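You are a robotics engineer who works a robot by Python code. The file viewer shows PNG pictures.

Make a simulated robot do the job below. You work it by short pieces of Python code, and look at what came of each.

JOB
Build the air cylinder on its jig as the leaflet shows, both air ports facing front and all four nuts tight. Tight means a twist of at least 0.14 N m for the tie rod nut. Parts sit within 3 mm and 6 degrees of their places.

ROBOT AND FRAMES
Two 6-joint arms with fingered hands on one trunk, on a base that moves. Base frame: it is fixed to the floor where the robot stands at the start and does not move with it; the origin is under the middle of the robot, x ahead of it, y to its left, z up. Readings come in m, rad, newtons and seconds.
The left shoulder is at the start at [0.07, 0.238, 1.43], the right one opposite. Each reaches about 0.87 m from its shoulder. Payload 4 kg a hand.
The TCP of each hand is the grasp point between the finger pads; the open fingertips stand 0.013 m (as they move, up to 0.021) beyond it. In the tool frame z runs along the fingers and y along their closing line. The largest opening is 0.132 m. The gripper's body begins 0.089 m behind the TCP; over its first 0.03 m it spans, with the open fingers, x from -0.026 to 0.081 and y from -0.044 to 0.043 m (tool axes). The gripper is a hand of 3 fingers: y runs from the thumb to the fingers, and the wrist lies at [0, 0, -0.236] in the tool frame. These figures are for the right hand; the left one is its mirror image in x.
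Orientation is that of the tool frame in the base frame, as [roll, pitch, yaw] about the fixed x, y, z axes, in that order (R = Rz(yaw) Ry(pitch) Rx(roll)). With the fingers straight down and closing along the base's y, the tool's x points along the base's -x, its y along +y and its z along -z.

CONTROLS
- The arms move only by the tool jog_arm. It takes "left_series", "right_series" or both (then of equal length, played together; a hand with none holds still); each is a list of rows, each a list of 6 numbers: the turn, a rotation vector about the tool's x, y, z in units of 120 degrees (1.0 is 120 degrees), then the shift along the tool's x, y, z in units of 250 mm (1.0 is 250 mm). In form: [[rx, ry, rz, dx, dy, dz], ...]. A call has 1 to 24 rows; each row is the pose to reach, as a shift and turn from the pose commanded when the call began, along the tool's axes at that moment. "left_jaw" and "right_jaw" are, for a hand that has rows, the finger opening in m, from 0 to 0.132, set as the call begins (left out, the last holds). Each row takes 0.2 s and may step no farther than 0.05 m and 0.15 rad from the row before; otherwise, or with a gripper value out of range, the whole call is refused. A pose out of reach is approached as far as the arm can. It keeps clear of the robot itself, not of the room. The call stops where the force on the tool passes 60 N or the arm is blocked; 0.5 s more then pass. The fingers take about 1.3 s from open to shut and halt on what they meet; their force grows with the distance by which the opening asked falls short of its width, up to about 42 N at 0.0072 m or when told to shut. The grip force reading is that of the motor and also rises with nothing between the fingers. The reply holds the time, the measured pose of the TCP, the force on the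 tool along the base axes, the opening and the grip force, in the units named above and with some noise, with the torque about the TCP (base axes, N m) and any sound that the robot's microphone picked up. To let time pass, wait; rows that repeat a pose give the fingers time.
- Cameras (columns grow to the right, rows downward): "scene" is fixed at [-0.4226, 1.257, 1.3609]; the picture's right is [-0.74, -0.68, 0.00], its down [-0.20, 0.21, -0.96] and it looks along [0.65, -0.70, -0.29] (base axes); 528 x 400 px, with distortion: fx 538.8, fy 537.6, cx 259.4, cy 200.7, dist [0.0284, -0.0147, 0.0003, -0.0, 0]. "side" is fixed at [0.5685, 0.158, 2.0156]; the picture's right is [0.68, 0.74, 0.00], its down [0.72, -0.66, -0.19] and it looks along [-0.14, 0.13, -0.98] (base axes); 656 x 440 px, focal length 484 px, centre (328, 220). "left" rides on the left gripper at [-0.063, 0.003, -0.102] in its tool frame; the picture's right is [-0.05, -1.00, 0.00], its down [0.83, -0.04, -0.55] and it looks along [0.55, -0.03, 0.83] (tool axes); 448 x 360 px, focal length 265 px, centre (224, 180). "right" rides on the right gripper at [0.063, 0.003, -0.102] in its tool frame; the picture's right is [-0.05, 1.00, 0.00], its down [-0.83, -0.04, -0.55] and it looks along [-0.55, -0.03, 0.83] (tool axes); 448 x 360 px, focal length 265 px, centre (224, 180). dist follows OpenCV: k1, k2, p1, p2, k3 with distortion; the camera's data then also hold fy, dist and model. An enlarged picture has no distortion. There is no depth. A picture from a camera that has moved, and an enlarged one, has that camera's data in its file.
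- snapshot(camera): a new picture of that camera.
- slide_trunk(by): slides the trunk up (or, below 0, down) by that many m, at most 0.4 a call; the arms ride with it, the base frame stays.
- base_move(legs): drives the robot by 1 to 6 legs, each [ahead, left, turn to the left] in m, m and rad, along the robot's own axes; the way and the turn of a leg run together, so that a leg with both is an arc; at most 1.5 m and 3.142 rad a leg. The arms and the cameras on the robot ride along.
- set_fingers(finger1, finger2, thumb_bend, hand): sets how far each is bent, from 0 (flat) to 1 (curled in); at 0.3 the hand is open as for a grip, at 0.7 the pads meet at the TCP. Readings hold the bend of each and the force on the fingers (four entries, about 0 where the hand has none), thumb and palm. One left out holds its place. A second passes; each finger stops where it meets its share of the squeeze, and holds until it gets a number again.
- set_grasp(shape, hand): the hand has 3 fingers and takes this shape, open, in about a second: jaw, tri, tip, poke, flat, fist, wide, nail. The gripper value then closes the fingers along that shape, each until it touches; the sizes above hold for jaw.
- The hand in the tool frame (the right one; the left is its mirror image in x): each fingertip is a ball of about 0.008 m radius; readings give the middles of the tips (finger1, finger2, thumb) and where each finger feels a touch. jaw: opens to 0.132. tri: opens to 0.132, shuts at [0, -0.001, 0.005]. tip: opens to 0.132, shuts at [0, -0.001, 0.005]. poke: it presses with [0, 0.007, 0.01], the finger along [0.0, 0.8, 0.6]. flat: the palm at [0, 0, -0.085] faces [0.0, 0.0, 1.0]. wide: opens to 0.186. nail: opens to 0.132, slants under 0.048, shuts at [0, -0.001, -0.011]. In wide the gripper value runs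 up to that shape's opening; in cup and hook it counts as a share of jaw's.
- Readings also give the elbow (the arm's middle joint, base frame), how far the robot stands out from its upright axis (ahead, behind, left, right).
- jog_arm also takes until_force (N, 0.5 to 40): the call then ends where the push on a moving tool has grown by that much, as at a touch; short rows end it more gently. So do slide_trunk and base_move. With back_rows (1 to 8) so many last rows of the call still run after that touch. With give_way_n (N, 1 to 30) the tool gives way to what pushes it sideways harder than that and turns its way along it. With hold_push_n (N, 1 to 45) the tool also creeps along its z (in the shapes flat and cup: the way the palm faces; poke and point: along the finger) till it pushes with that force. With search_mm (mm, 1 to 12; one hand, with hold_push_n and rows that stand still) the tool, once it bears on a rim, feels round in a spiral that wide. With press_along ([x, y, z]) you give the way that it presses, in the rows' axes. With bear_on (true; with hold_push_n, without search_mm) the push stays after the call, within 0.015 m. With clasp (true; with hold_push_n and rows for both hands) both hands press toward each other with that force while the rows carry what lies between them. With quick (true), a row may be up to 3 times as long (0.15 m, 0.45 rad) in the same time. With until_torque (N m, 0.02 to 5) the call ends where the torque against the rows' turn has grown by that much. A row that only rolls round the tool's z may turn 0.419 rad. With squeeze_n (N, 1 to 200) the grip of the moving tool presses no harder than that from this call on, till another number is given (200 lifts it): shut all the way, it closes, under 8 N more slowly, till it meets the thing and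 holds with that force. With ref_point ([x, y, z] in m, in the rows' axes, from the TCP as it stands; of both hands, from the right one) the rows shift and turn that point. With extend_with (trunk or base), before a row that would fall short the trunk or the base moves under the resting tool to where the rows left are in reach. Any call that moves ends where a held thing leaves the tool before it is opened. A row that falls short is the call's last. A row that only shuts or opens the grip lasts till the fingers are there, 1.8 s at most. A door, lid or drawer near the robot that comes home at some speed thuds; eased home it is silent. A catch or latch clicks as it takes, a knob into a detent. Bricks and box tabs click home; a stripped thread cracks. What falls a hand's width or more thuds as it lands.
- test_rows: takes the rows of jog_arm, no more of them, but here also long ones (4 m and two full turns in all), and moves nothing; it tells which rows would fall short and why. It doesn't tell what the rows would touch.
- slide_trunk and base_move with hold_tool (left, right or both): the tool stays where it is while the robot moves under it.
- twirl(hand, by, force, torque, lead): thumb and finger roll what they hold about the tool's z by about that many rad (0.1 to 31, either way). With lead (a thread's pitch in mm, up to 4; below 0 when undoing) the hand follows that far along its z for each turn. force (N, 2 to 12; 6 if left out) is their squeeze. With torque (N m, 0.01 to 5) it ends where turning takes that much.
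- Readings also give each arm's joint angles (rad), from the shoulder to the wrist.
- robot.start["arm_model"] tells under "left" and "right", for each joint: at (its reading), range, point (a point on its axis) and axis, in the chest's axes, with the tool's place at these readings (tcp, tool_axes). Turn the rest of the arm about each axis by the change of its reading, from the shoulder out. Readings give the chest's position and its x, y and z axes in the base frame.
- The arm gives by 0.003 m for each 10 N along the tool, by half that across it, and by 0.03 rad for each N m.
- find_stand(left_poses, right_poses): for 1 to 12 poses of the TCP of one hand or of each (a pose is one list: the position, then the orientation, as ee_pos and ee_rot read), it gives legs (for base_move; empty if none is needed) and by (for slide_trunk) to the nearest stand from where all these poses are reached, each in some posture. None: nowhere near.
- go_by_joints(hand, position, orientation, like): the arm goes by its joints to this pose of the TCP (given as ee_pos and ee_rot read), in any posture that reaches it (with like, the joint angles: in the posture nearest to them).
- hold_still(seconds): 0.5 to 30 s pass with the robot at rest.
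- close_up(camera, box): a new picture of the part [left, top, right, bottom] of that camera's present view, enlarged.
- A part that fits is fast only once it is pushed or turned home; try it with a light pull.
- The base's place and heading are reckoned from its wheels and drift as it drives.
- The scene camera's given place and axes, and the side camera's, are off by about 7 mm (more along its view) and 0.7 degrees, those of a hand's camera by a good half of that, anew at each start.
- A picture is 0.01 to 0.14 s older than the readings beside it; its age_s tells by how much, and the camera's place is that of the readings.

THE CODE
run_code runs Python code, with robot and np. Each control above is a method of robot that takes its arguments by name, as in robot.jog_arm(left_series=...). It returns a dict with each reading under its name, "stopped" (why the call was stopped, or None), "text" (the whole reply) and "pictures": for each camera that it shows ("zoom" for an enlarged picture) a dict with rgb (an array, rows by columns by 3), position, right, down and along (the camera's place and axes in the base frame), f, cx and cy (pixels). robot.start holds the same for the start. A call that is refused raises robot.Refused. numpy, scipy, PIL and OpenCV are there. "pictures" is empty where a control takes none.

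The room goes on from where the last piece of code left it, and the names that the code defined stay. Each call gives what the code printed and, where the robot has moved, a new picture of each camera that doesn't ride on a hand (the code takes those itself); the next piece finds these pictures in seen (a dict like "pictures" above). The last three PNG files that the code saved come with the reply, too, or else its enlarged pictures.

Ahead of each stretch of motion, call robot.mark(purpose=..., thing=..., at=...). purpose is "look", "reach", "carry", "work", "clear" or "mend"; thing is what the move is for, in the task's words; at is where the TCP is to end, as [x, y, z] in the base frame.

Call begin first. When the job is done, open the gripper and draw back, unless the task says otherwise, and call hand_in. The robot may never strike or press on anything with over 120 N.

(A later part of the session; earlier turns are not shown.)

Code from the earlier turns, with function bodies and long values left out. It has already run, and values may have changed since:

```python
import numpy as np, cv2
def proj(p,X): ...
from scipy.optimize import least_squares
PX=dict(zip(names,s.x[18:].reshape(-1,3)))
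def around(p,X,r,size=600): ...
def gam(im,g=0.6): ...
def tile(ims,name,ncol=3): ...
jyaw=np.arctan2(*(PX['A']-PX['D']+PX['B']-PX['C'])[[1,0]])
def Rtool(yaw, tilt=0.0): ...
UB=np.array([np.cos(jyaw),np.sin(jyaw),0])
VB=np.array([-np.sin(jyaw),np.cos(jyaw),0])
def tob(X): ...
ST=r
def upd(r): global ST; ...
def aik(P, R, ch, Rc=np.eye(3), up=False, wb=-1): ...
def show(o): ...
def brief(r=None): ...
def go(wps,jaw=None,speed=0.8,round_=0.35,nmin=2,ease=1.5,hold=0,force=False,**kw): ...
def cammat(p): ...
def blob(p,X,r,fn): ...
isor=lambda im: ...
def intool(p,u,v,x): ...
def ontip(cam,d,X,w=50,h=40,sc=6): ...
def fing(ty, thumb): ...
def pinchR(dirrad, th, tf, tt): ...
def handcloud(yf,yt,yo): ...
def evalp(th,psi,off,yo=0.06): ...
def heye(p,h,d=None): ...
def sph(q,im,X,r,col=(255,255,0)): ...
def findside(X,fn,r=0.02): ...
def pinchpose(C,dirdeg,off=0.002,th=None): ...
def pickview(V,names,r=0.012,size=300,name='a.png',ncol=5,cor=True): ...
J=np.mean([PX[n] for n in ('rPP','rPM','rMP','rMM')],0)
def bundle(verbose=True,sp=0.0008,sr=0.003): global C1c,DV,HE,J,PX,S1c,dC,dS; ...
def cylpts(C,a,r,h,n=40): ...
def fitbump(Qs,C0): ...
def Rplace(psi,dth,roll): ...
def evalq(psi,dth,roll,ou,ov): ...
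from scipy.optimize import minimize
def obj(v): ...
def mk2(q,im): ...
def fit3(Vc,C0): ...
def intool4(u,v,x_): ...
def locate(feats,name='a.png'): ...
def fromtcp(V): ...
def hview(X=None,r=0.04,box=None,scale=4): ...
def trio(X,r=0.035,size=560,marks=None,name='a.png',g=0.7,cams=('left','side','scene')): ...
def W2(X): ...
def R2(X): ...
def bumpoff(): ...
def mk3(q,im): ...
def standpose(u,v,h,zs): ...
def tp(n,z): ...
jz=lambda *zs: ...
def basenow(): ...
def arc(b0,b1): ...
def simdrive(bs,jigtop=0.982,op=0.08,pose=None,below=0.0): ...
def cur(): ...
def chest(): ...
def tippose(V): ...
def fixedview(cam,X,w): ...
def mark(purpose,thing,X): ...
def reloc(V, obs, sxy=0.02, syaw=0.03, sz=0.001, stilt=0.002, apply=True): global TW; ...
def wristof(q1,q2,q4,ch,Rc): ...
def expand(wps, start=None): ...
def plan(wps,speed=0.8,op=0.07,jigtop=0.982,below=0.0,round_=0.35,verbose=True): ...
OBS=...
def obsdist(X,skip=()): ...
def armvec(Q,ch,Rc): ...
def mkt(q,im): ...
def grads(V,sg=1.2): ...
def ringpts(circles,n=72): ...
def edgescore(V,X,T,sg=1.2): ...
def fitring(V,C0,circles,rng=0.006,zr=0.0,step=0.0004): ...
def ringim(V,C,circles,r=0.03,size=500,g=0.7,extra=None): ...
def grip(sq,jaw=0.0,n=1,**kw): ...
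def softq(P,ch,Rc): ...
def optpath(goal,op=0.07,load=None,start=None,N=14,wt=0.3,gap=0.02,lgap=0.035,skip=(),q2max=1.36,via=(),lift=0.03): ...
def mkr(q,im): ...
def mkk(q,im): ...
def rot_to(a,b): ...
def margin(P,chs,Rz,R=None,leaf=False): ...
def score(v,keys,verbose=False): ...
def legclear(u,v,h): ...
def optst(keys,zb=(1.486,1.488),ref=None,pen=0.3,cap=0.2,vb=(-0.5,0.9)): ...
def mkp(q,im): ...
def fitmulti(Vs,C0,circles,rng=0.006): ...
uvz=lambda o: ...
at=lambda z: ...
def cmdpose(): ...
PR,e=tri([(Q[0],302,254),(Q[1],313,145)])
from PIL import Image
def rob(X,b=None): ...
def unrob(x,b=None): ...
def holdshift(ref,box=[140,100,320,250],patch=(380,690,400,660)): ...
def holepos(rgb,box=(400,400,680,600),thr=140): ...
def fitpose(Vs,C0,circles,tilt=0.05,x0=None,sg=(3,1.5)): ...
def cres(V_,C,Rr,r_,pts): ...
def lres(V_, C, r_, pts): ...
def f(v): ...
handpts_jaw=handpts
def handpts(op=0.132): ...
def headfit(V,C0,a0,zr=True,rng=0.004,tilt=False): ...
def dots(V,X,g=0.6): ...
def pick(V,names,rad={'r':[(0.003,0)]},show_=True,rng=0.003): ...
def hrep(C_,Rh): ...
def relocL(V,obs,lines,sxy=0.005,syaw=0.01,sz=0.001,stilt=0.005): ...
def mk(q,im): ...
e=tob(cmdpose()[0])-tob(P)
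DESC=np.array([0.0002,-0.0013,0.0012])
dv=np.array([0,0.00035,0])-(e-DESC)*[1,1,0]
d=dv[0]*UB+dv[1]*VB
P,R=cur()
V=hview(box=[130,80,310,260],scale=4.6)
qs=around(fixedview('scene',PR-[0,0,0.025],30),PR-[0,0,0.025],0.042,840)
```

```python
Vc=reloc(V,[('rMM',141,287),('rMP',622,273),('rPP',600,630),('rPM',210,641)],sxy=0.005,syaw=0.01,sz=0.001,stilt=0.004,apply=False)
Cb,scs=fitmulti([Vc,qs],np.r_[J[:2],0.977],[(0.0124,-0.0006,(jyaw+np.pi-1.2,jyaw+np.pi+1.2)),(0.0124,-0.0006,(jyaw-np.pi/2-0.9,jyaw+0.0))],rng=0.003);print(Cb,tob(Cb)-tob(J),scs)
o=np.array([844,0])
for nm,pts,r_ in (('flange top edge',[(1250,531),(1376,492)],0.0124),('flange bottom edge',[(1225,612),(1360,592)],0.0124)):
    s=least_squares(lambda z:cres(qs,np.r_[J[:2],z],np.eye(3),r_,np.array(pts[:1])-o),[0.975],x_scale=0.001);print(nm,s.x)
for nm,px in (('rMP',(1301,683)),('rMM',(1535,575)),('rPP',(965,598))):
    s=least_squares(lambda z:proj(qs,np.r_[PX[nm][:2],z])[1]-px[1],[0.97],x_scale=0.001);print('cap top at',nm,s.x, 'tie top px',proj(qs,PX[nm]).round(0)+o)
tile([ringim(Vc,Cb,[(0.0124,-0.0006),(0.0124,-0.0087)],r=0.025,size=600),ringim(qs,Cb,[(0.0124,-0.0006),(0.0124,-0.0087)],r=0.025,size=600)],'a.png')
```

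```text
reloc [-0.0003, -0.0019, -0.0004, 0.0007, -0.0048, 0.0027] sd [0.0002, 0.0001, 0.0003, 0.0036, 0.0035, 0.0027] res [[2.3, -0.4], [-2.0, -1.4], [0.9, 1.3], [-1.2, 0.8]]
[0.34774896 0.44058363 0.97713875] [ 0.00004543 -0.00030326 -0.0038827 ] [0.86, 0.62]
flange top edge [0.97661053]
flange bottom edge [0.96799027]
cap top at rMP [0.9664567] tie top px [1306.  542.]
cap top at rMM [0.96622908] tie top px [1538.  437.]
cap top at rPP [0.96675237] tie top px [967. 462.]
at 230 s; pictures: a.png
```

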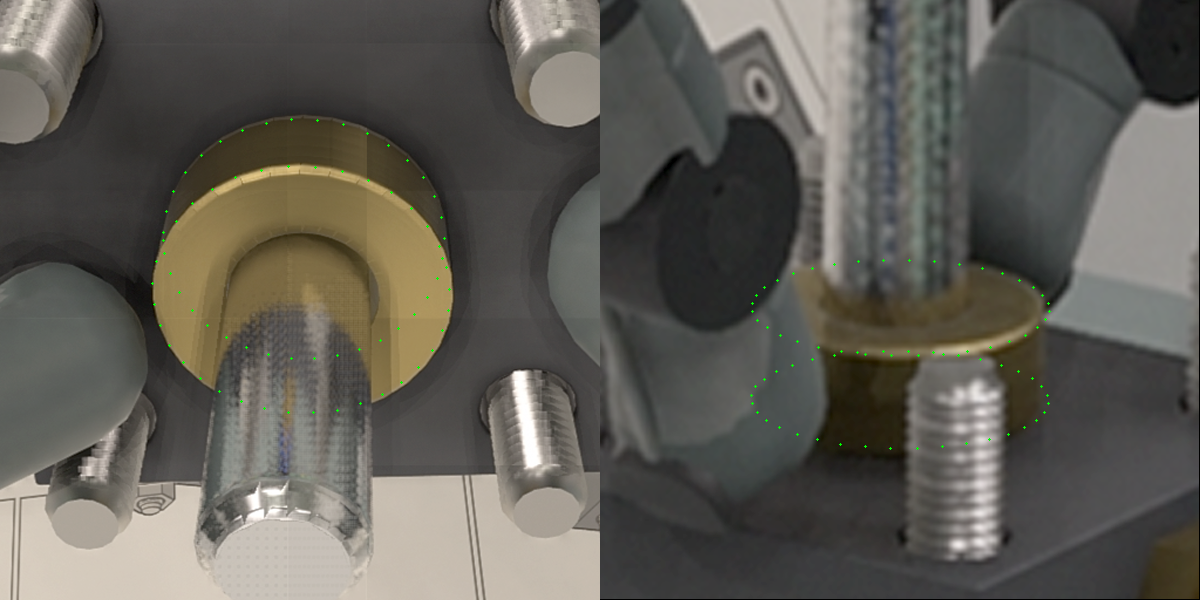

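```python
P,R=cur()
ax=R.T@(Vc['position']*0+np.r_[J[:2],0.977]-(Vc['position']-V['position'])-P);print('axis in tool',ax)
Pn=P+R@[ax[0]-0.006,ax[1]+0.001-0.002,0]+[0,0,0.0105]
mark('reach','brass bushing (fingertips onto its flange)',Pn)
r=go([(Pn,R)],speed=0.12,ease=0,hold=1,squeeze_n=2)
r=upd(robot.set_fingers(hand='left',finger2=0.70,thumb_bend=0.70));brief();print(ST.get('left_touch'),ST['left_bend'])
V=hview(box=[130,80,310,260],scale=4.6);qs=around(fixedview('scene',PR-[0,0,0.025],30),PR-[0,0,0.025],0.042,840)
tile([gam(V['rgb'],0.6),gam(qs['rgb'],0.7)],'a.png')
```

```text
axis in tool [0.00597682 0.00503574 0.00271078]
t 231.1 stop None pos [0.3497, 0.4494, 0.9905] rot [3.139, -0.005, 0.046] F [0.4, 0.2, -0.7] T [0.0, 0.0, -0.04] open 0.0537 grip 0.1
   ff [0.1, 0.0, 0.1, 0.0, 0.1, 0.0] tips [[-0.0116, 0.0439, 0.0048], [0.012, 0.0271, 0.0041], [0.0004, -0.0242, 0.0038]] q [-0.278, 0.953, 0.0, 1.754, 0.918, -1.396, -0.665] chest [-0.2304, 0.3199, 1.4851]
   >> left joints allow a turn about the tool's z of: [2.269, -3.665]
t 232.4 stop None pos [0.3496, 0.4496, 0.9903] rot [3.139, -0.003, 0.046] F [-0.7, 1.0, 0.0] T [-0.01, -0.02, -0.02] open 0.0509 grip 0.1
   ff [0.1, 0.0, 0.1, 0.0, 0.0, 0.1] tips [[-0.0116, 0.0439, 0.0048], [0.0119, 0.0252, 0.0033], [-0.0001, -0.021, 0.0039]] q [-0.278, 0.953, 0.0, 1.752, 0.918, -1.396, -0.665] chest [-0.2304, 0.3199, 1.4851]
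None [0.48, 0.6, 0.62]
at 232 s; pictures: scene, side, a.png
```

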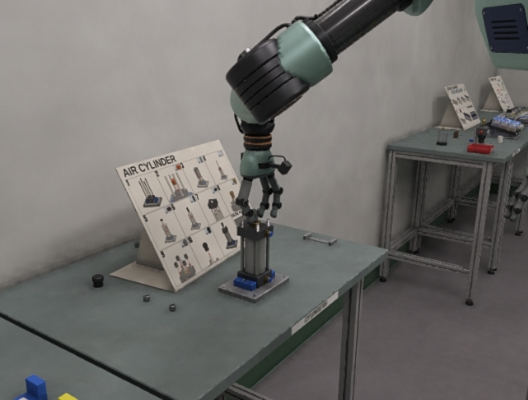

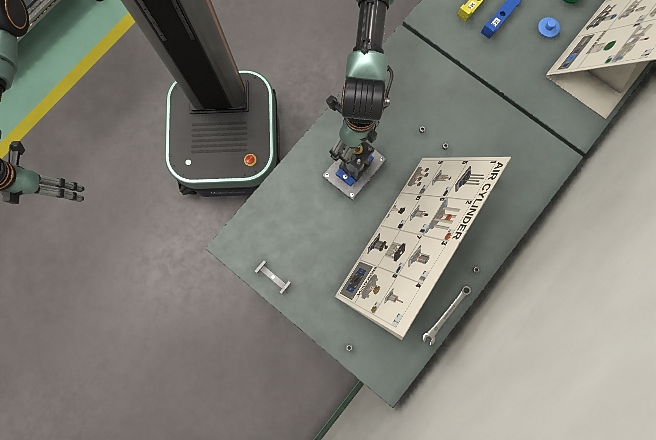

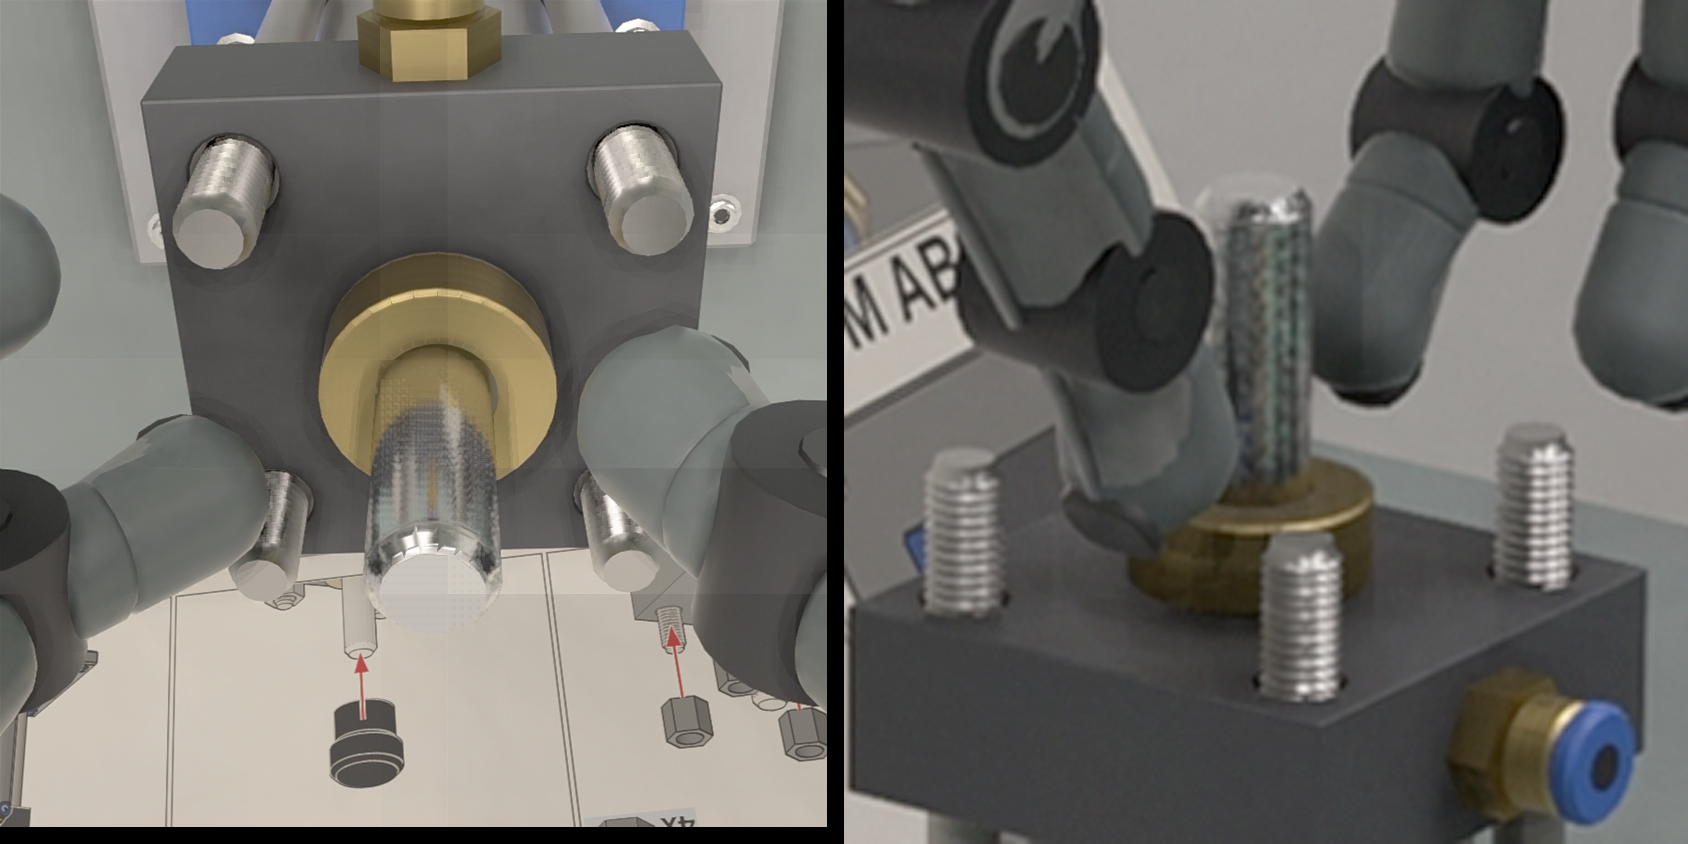

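```python
r=upd(robot.jog_arm(left_series=[[0,0,0,0,0,0]],squeeze_n=9));brief();print(ST['left_bend'])
r=upd(robot.set_fingers(hand='left',finger2=0.675,thumb_bend=0.675));brief();print(ST.get('left_touch'),ST['left_bend'])
V=hview(box=[130,80,310,260],scale=4.6);qs=around(fixedview('scene',PR-[0,0,0.025],30),PR-[0,0,0.025],0.042,840)
tile([gam(V['rgb'],0.6),gam(qs['rgb'],0.7)],'a.png')
```

```text
t 233.1 stop None pos [0.3496, 0.4496, 0.9909] rot [3.139, -0.003, 0.046] F [0.7, 0.6, 0.5] T [0.0, -0.02, -0.03] open 0.0451 grip 0.0
   ff [0.0, 0.1, 0.1, 0.0, 0.0, 0.0] tips [[-0.0116, 0.0439, 0.0048], [0.012, 0.0221, 0.0058], [0.0001, -0.0145, 0.0046]] q [-0.278, 0.955, 0.0, 1.754, 0.922, -1.396, -0.663] chest [-0.2304, 0.3199, 1.4851]
   >> left joints allow a turn about the tool's z of: [2.269, -3.665]
[0.48, 0.62, 0.68]
t 234.0 stop None pos [0.3497, 0.4497, 0.9909] rot [3.139, -0.003, 0.046] F [0.7, 0.1, -0.9] T [0.0, 0.03, 0.0] open 0.0444 grip 0.0
   ff [0.0, 0.1, 0.0, 0.1, 0.0, 0.1] tips [[-0.0116, 0.0439, 0.0048], [0.0118, 0.0132, 0.0063], [-0.0001, -0.0143, 0.0044]] q [-0.278, 0.955, 0.0, 1.754, 0.922, -1.396, -0.663] chest [-0.2304, 0.3199, 1.4851]
None [0.48, 0.67, 0.67]
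at 234 s; pictures: scene, side, a.png
```

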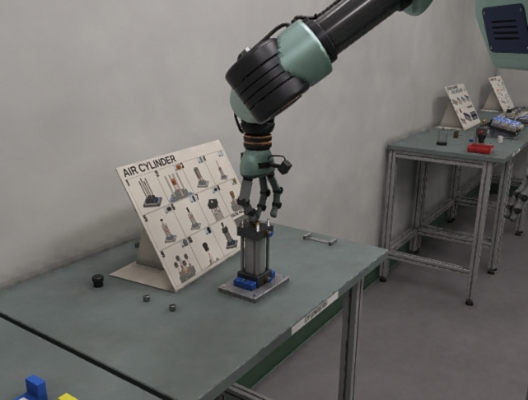

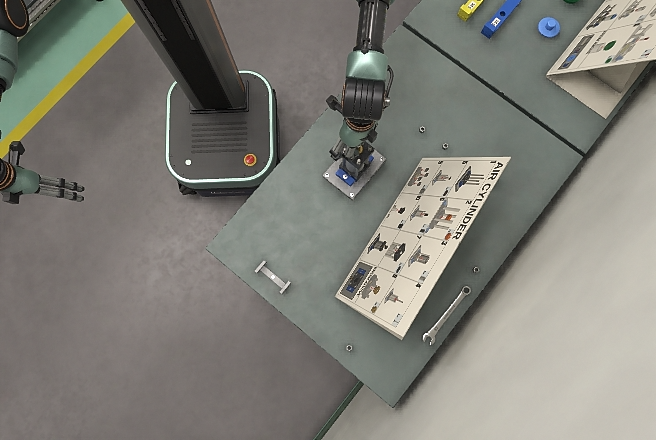

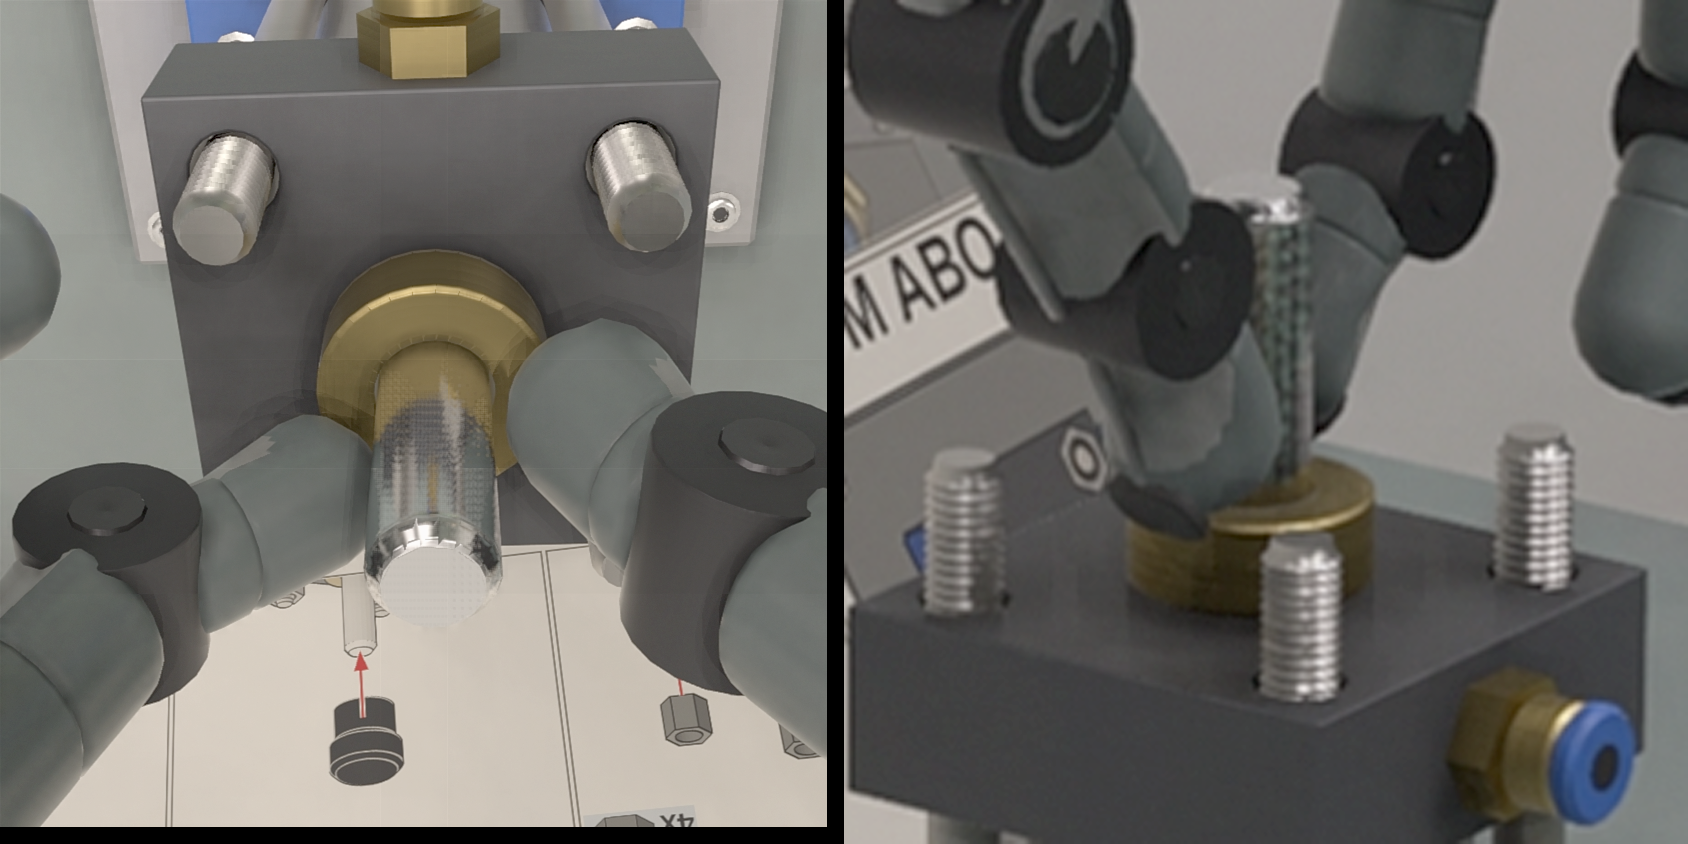

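```python
P,R=cur();mark('work','brass bushing (press home)',P-[0,0,0.005])
r=go([(P-[0,0,0.018],R)],speed=0.025,ease=0,until_force=20);print(ST.get('left_touch'),ST['left_bend'])
V=hview(box=[130,80,310,260],scale=4.6);qs=around(fixedview('scene',PR-[0,0,0.025],30),PR-[0,0,0.025],0.042,840)
tile([gam(V['rgb'],0.6),gam(qs['rgb'],0.7)],'a.png')
```

```text
t 237.2 stop stopped in row 14 (left hand): the force on the tool changed by as much as was asked; the commanded pose now lies on the row's line, as far along as the tool got pos [0.3499, 0.4496, 0.9874] rot [3.136, -0.009, 0.04] F [-1.5, -0.6, 6.1] T [-0.02, 0.01, -0.02] open 0.0434 grip 3.6
   ff [0.0, 5.7, 0.1, 0.0, 1.3, 0.1] tips [[-0.0116, 0.0439, 0.0048], [0.0118, 0.0109, 0.0038], [-0.0002, -0.0123, 0.0052]] q [-0.272, 0.937, 0.0, 1.747, 0.901, -1.395, -0.679] chest [-0.233, 0.3214, 1.4856]
   >> left joints allow a turn about the tool's z of: [2.269, -3.665] | heard: snap | stopped in row 14 (left hand): the force on the tool changed by as much as was asked; the commanded pose now lies on the row's line, as far along as the tool got
[None, [0.0079, 0.0093, 0.0119], [0.0011, -0.0094, 0.0088]] [0.48, 0.68, 0.68]
at 237 s; pictures: scene, side, a.png
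```

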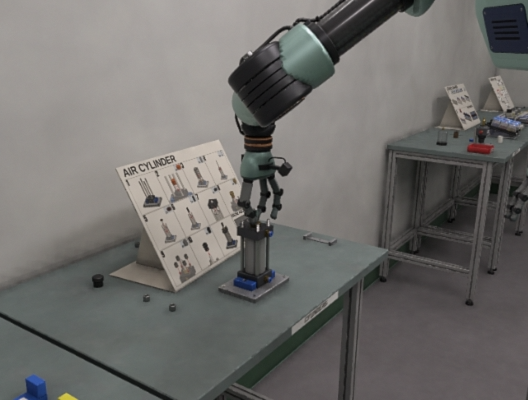

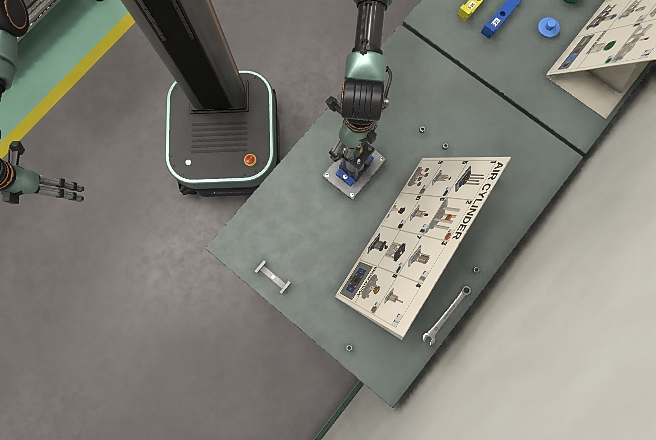

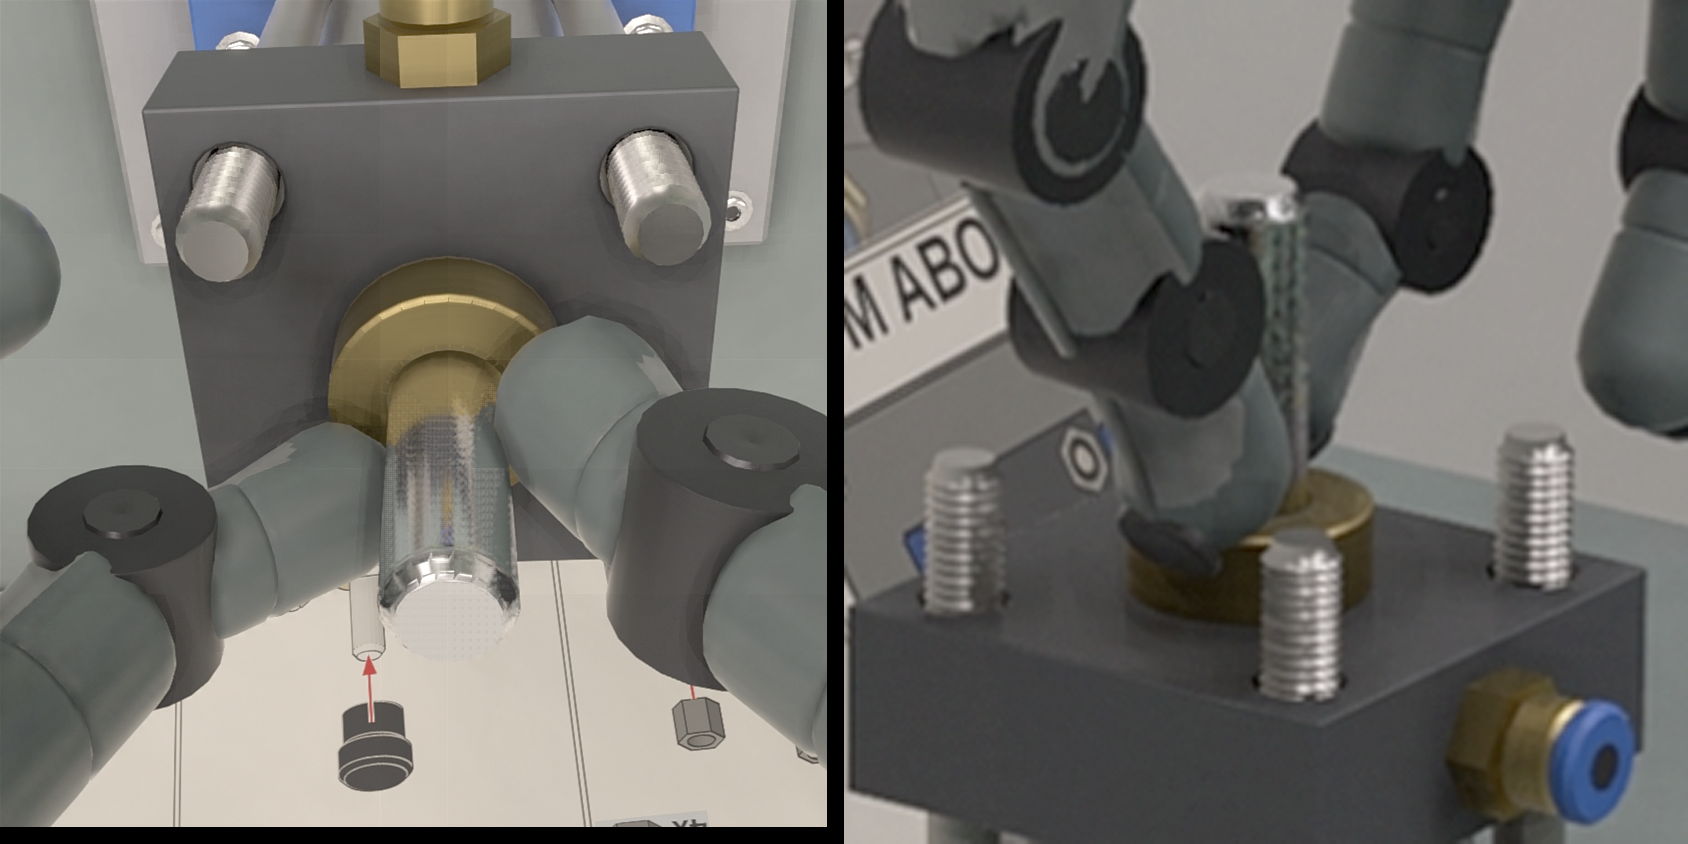

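```python
def hexpts(a,af=0.013,dz=0.0,n=8,m=0.8):
    X=[];T=[]
    for k in range(6):
        nn=np.array([np.cos(a+k*np.pi/3),np.sin(a+k*np.pi/3),0]);t=np.array([-nn[1],nn[0],0])
        for s in np.linspace(-m,m,n): X.append(nn*af/2+t*s*af/2*np.tan(np.pi/6)+[0,0,dz]);T.append(t)
    return np.array(X),np.array(T)
def nutmodel(a):
    X,T=hexpts(a,0.013,-0.0003);X2,T2=ringpts([(0.0042,0)],30);return np.r_[X,X2],np.r_[T,T2]
def nutfit(V,C0,rng=0.004,zr=False):
    Vs=V if isinstance(V,list) else [V]
    g=np.arange(-rng,rng+1e-9,0.0004);D=np.array([[a,b,0] for a in g for b in g]);best=(-1,)
    for a in np.radians(np.arange(0,60,6)):
        X,T=nutmodel(a);sc=sum(edgescore(V_,C0+D[:,None]+X[None],T[None],2.0) for V_ in Vs);i=sc.argmax()
        if sc[i]>best[0]: best=(sc[i],D[i],a)
    def f(v):
        X,T=nutmodel(v[2]/10);return -sum(edgescore(V_,C0+np.r_[v[:2],v[3] if zr else 0]/1000+X,T,1.3) for V_ in Vs)
    v=np.r_[best[1][:2]*1000,best[2]*10,0];o=minimize(f,v,method='Nelder-Mead',options=dict(xatol=0.01,fatol=1e-5,initial_simplex=v+np.r_[np.zeros((1,4)),np.eye(4)*0.3]));v=o.x
    return C0+np.r_[v[:2],v[3] if zr else 0]/1000,v[2]/10,-o.fun
def nutim(V,C,a,r=0.016,size=420,g=0.6):
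    q=around(V,C,r,size);return cv2.resize(dots(q,C+nutmodel(a)[0],g),(size,size))
NA={};ims=[]
for n in ('nut1','nut2','nut3','nut4'):
    Vs=fixedview('side',PX[n],12);C,a_,sc=nutfit(Vs,PX[n]);NA[n]=a_;print(n,((C-PX[n])*1000).round(1),'flat normal rel u',np.degrees(a_-jyaw).round(1),round(sc,2));ims.append(nutim(Vs,C,a_))
tile(ims,'a.png')
```

```text
nut1 [-0.1  0.2  0. ] flat normal rel u 29.1 0.92
nut2 [-0.3 -0.1  0. ] flat normal rel u 39.2 0.97
nut3 [-0.3 -0.2  0. ] flat normal rel u 41.2 0.91
nut4 [-0.1 -0.3  0. ] flat normal rel u -0.9 0.89
at 237 s; pictures: a.png
```

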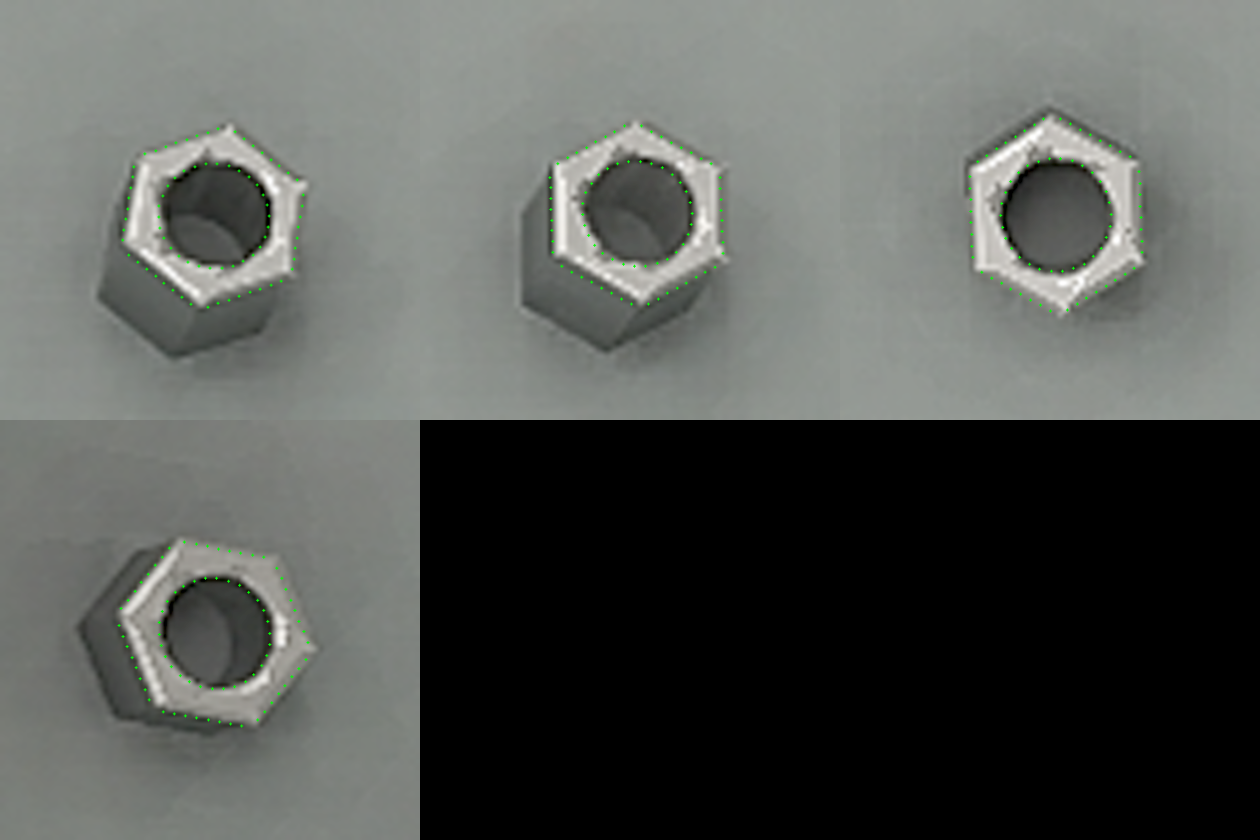

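```python
ZH=0.9665;OBS['bushon']=(J[:2].copy(),0.013,0.976)
mark('clear','brass bushing',cur()[0])
r=upd(robot.set_grasp(shape='tip',hand='left'));brief()
N1=PX['nut1'];RN=Rtool(NA['nut1']-np.radians(210));print(np.degrees(NA['nut1']-np.radians(210)-jyaw))
Ph=np.r_[N1[:2],0.862]
print(show(aik(Ph,RN,*chest())),show(aik(np.r_[N1[:2],0.834],RN,*chest())))
P,R=cur();S_=(P+[0,0,0.045],R)
w=[S_]+optpath((Ph,RN),op=0.036,gap=0.016,lgap=0.025,start=S_)
mark('reach','first nut',np.r_[N1[:2],0.835])
r=go(w,jaw=0.028,speed=0.8,hold=2)
V=hview(N1,0.035)
Cn,an,sc=nutfit(V,N1,rng=0.005);P,R=cur();print((Cn-N1)*1000,np.degrees(an-jyaw),sc,'in tool',R.T@(Cn-P))
Image.fromarray(nutim(V,Cn,an,r=0.035,size=800)).save('a.png')
```

```text
t 238.1 stop None pos [0.3505, 0.4505, 0.9833] rot [3.137, -0.006, 0.042] F [0.6, -0.2, -0.2] T [0.02, -0.01, -0.04] open 0.123 grip 0.0
   ff [0.0, 0.1, 0.0, 0.0, 0.0, 0.0] tips [[-0.0115, 0.0736, 0.0052], [0.0117, 0.0727, 0.0057], [0.0003, -0.073, 0.0052]] q [-0.269, 0.93, 0.0, 1.738, 0.895, -1.395, -0.684] chest [-0.2294, 0.3205, 1.4858]
-180.8661769854912
(array([-0.12,  0.86,  0.  ,  0.84,  1.09, -1.02, -1.38]), array([0.13, 0.63, 1.28]), array([0.39, 0.64, 1.1 ])) (array([ 0.02,  0.79,  0.  ,  0.62,  1.03, -0.97, -1.51]), array([0.14, 0.6 , 1.26]), array([0.39, 0.64, 1.07]))
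opt: leaf 0.046 obs [0.014 0.016 0.016 0.016 0.016 0.02  0.021 0.022 0.028 0.037 0.047 0.056 0.058 0.049 0.031 0.019] q2max 1.18 q6max 1.37 tiltmax 2.0
  uvz [[0.149, 0.397, 1.028], [0.17, 0.408, 1.038], [0.189, 0.427, 1.033], [0.204, 0.451, 1.014], [0.215, 0.478, 0.986], [0.222, 0.508, 0.953], [0.225, 0.539, 0.917], [0.226, 0.57, 0.88]]
t 241.0 stop None pos [0.3968, 0.6468, 0.8658] rot [-3.139, 0.003, 0.12] F [0.3, 0.4, -0.7] T [-0.03, -0.01, 0.02] open 0.0289 grip 0.2
   ff [0.0, 0.1, 0.0, 0.0, 0.0, 0.1] tips [[-0.0111, 0.0228, 0.0051], [0.0121, 0.0222, 0.0053], [0.0004, -0.0223, 0.0042]] q [-0.159, 0.878, 0.0, 0.888, 1.094, -1.026, -1.346] chest [-0.2311, 0.3206, 1.4846]
   >> left joints allow a turn about the tool's z of: [1.571, -4.363]
[0.41677978 2.34960303 0.        ] 27.946770986106948 0.8697842760310937 in tool [ 0.00427158 -0.00287311  0.03227489]
at 241 s; pictures: scene, side, a.png
```

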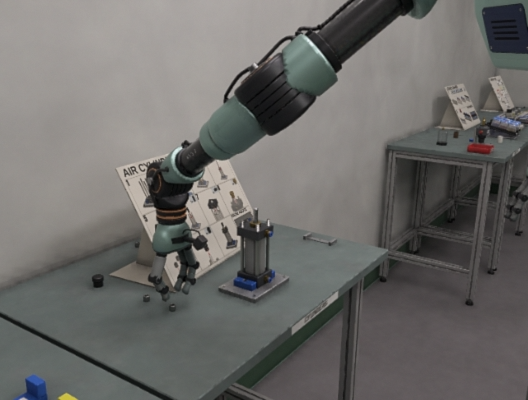

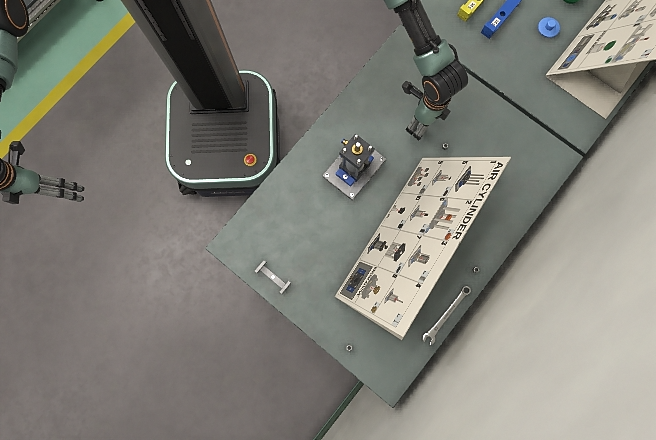

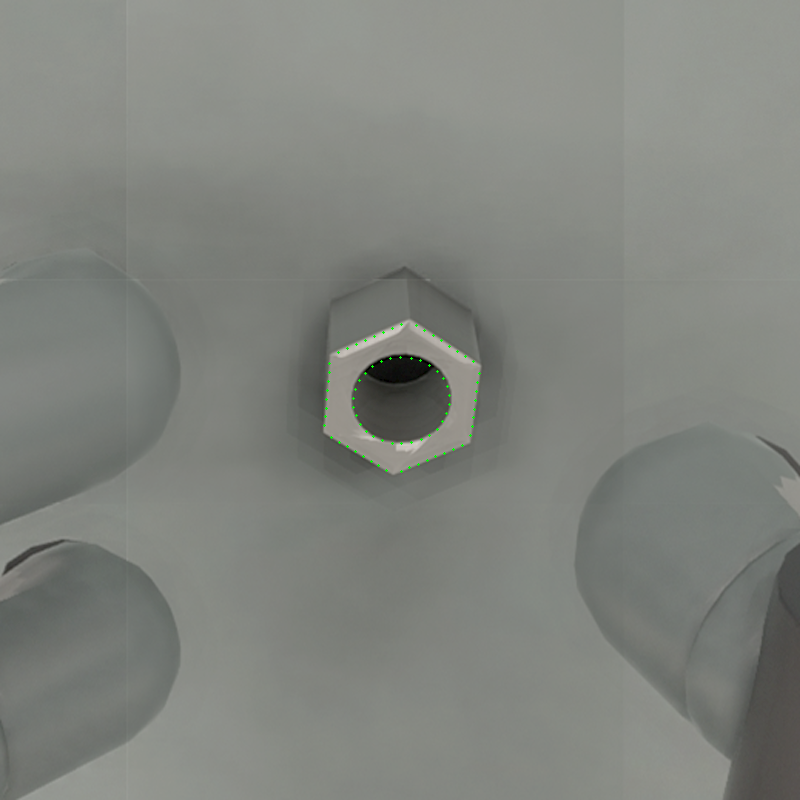

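```python
RN=Rtool(an-np.radians(210))
Pg=np.r_[Cn[:2],0.8365]-RN@[0.0,0.003,0]
r=go([(Pg+[0,0,0.008],RN),(Pg,RN)],speed=0.15,ease=0,round_=0.05,hold=1,until_force=3)
V=hview(N1,0.03)
C_,a_,sc=nutfit(V,Cn,rng=0.004);P,R=cur();print((C_-Cn)*1000,np.degrees(a_-jyaw),sc,'in tool',R.T@(C_-P))
qs=around(fixedview('scene',N1,24),N1,0.03,700)
tile([nutim(V,C_,a_,r=0.03,size=700),gam(qs['rgb'],0.7)],'a.png')
```

```text
t 242.9 stop None pos [0.3991, 0.6562, 0.8353] rot [-3.14, 0.007, 0.1] F [-0.2, -0.6, 0.0] T [0.01, 0.01, 0.0] open 0.0282 grip 0.2
   ff [0.0, 0.1, 0.1, 0.0, 0.0, 0.1] tips [[-0.0111, 0.0228, 0.0051], [0.0121, 0.0222, 0.0053], [0.0004, -0.0223, 0.0042]] q [0.023, 0.798, 0.0, 0.607, 1.042, -0.983, -1.552] chest [-0.2309, 0.3205, 1.4846]
   >> left joints allow a turn about the tool's z of: [1.396, -4.538]
[-1.69461164  0.32023868  0.        ] 27.262676489779857 0.9416945082223044 in tool [-0.00075024  0.00558667  0.00177641]
at 243 s; pictures: scene, side, a.png
```

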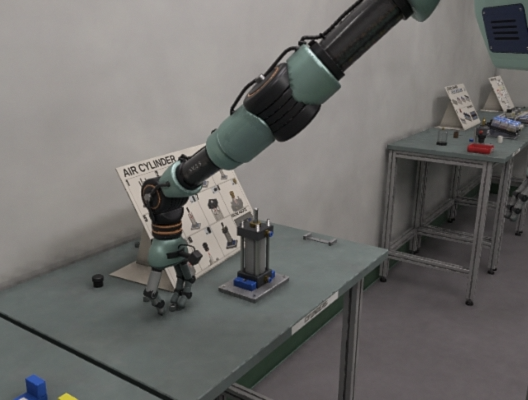

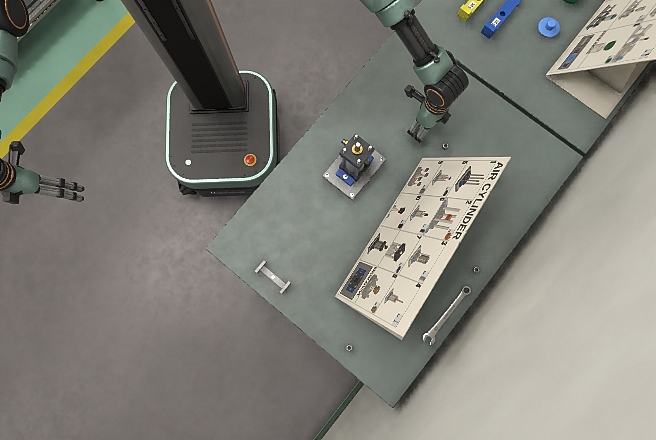

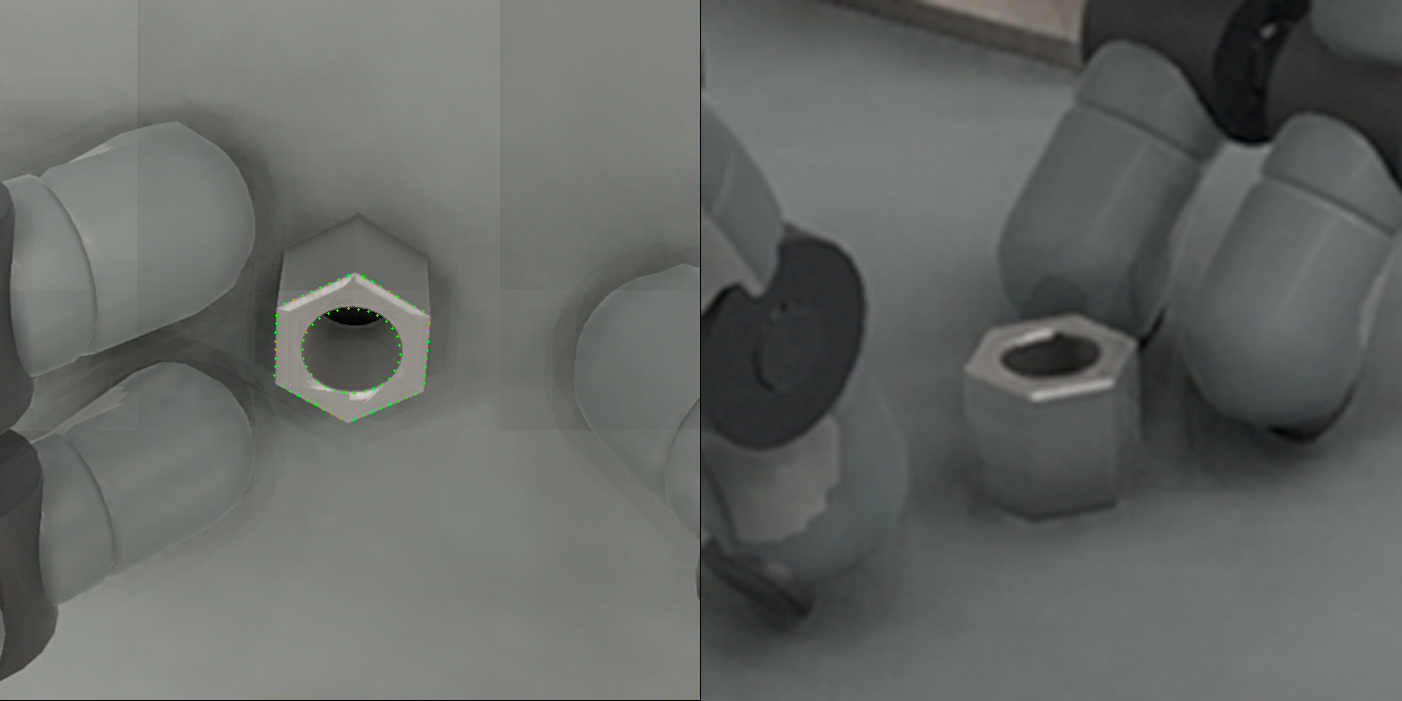

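```python
r=upd(robot.jog_arm(left_series=[[0,0,0,-0.0005/0.25,0.002/0.25,0.0012/0.25]]*7,left_jaw=0.0,squeeze_n=6));brief();print(ST.get('left_touch'),ST['left_bend'])
V=hview(N1,0.03)
C_,a_,sc=nutfit(V,C_,rng=0.004,zr=True);P,R=cur();print((C_-Cn)*1000,np.degrees(a_-jyaw),sc,'in tool',R.T@(C_-P))
qs=around(fixedview('scene',N1,24),N1,0.03,700)
tile([nutim(V,C_,a_,r=0.03,size=700),gam(qs['rgb'],0.7)],'a.png')
```

```text
t 244.7 stop None pos [0.3999, 0.6522, 0.8353] rot [-3.14, 0.005, 0.1] F [0.1, 1.2, 0.5] T [0.0, 0.04, 0.0] open 0.0026 grip 4.6
   ff [2.6, 2.7, 0.0, 0.0, 4.3, 0.0] tips [[-0.0121, 0.0097, 0.0049], [0.0116, 0.0098, 0.0056], [0.0003, -0.0102, 0.0044]] q [0.023, 0.796, 0.0, 0.611, 1.038, -0.983, -1.546] chest [-0.2311, 0.3205, 1.4846]
   >> left joints allow a turn about the tool's z of: [1.396, -4.538]
[[-0.0059, 0.0062, 0.0051], [0.0062, 0.0059, 0.0051], [0.0004, -0.0029, 0.0043]] [0.69, 0.69, 0.69]
[-0.06101089 -2.02586761  1.2567094 ] 27.405423015661786 0.5242594056647195 in tool [0.00021614 0.00403236 0.0005158 ]
at 245 s; pictures: scene, side, a.png
```

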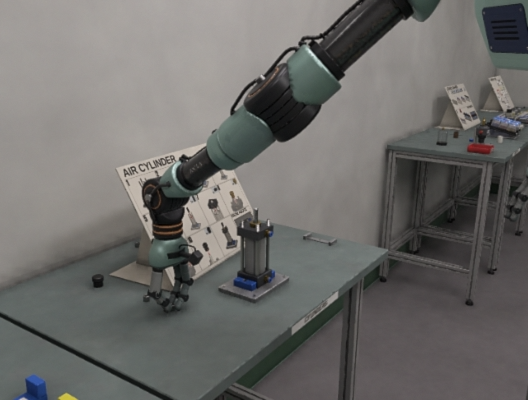

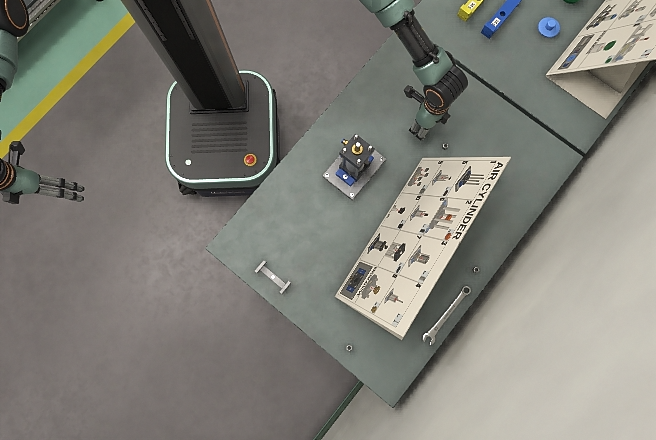

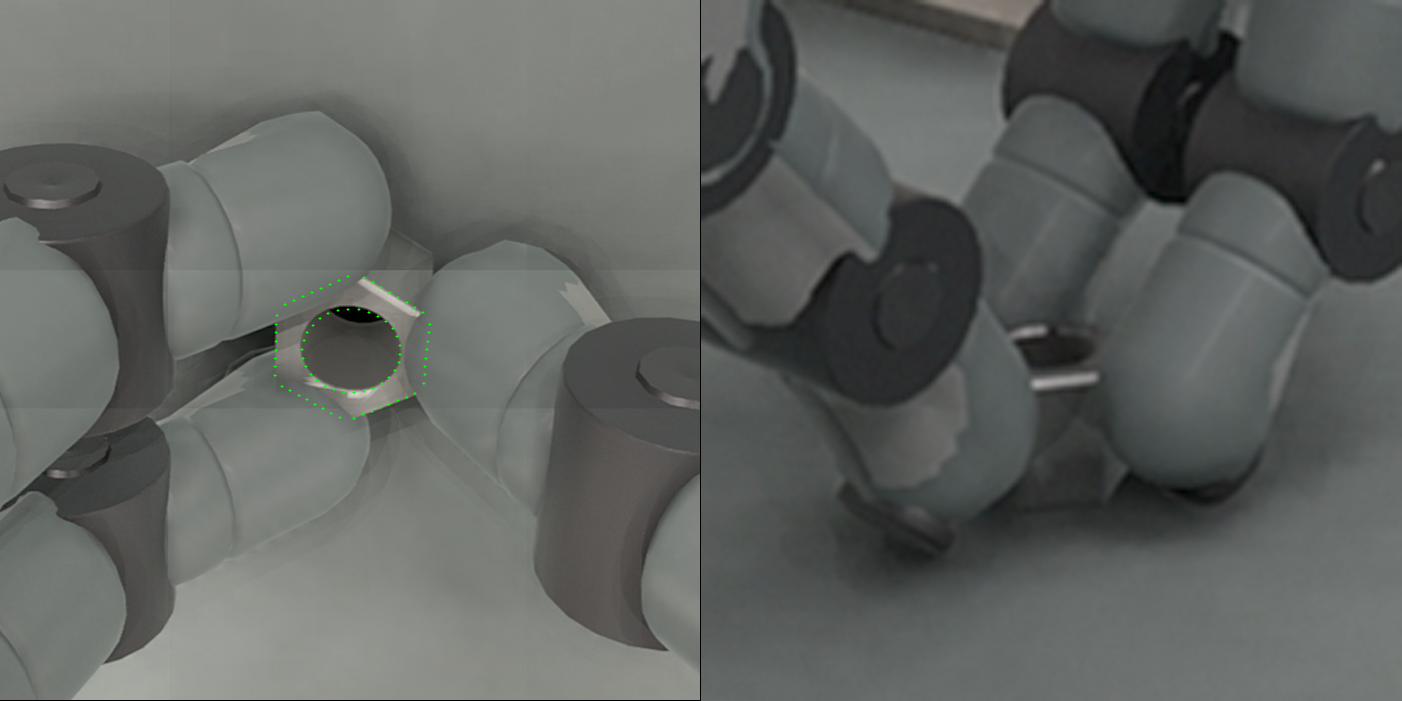

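```python
OBS.pop('nut1',None);OBS.pop('rods',None)
for k in ('rMM','rMP','rPP','rPM'): OBS[k]=(PX[k][:2].copy(),0.004,0.981)
OBS['piston']=(J[:2].copy(),0.006,1.008)
NL=np.array([0.0002,0.004,0.0])
def Rh_(h): return Rtool(jyaw+np.radians(h))
def handpts(op=0.132):
    sh=ST.get('left_shape')
    if op>0.05: return handpts_jaw(op)
    y=op/2+0.0085;pts=[]
    for sx,sy in ((0.012,1),(-0.012,1),(0,-1)):
        if sh=='nail': pts+=[[sx,sy*y,-0.011,0.009],[sx,sy*(y+0.011),-0.016,0.009],[sx,sy*(y+0.022),-0.021,0.010],[sx,sy*(y+0.028),-0.035,0.010],[sx,sy*(y+0.033),-0.05,0.011],[sx,sy*(y+0.02),-0.075,0.011]]
        else: pts+=[[sx,sy*y,0.005,0.0085],[sx,sy*(y+0.008),-0.005,0.0085],[sx,sy*(y+0.016),-0.016,0.010],[sx,sy*(y+0.025),-0.03,0.010],[sx,sy*(y+0.032),-0.045,0.011],[sx,sy*(y+0.02),-0.072,0.011]]
    return np.r_[np.array(pts),handpts_jaw(op)[-7:]]
P,R=cur();S_=(P+[0,0,0.025],R)
Rg=Rh_(-240);Ph=np.r_[PX['rMP'][:2],1.003]-Rg@NL
print(show(aik(Ph,Rg,*chest())),show(aik(Ph,Rh_(-290),*chest())))
w=[S_]+optpath((Ph,Rg),op=0.003,gap=0.014,lgap=0.025,start=S_)
mark('carry','first nut',Ph-[0,0,0.011])
r=go(w,speed=0.6,ease=2,hold=2);print(ST.get('left_touch'))
def overlay(V,keys=None,g=0.6):
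    im=gam(V['rgb'],g).copy()
    for k_ in keys or ('rMM','rMP','rPP','rPM','A','B','C','D','E','F'):
        X_=PX[k_]
        if (X_-V['position'])@V['along']<0.03: continue
        c=proj(V,X_);cv2.circle(im,(int(c[0]),int(c[1])),4,(255,0,0),1);cv2.putText(im,k_,(int(c[0])+5,int(c[1])),0,0.45,(255,255,0),1)
    return im
V=hview(box=[110,20,340,260],scale=4.5);Image.fromarray(overlay(V)).save('a.png')
qs=around(fixedview('scene',PX['rMP'],26),PX['rMP']+[0,0,0.005],0.035,900);Image.fromarray(gam(qs['rgb'],0.7)).save('b.png')
```

```text
(array([-0.42,  1.12,  0.  ,  1.83,  1.04, -1.27, -1.54]), array([0.13, 0.69, 1.35]), array([0.33, 0.46, 1.24])) (array([-0.42,  1.12,  0.  ,  1.83,  1.04, -1.27, -2.41]), array([0.13, 0.69, 1.35]), array([0.33, 0.46, 1.24]))
opt: leaf 0.048 obs [0.025 0.038 0.051 0.065 0.073 0.064 0.057 0.054 0.051 0.045 0.04  0.033 0.028 0.021 0.013 0.007] q2max 1.16 q6max 1.36 tiltmax 6.0
  uvz [[0.225, 0.59, 0.86], [0.234, 0.563, 0.887], [0.239, 0.539, 0.915], [0.236, 0.518, 0.943], [0.225, 0.501, 0.969], [0.204, 0.486, 0.989], [0.176, 0.468, 1.001], [0.148, 0.438, 1.004]]
t 248.4 stop None pos [0.334, 0.471, 1.0026] rot [-3.139, -0.002, -0.916] F [0.0, 0.5, -0.3] T [0.0, -0.01, 0.01] open 0.0021 grip 6.0
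   ff [3.0, 3.3, 0.0, 0.0, 5.0, 0.0] tips [[-0.0121, 0.0097, 0.0049], [0.0116, 0.0091, 0.0048], [0.0003, -0.0102, 0.0044]] q [-0.443, 1.15, 0.0, 1.834, 1.051, -1.244, -1.525] chest [-0.231, 0.3204, 1.4846]
   >> left joints allow a turn about the tool's z of: [1.396, -4.538]
[[-0.0055, 0.0056, 0.0049], [0.0063, 0.0057, 0.0047], [0.0001, -0.0021, 0.0041]]
at 248 s; pictures: scene, side, a.png, b.png
```

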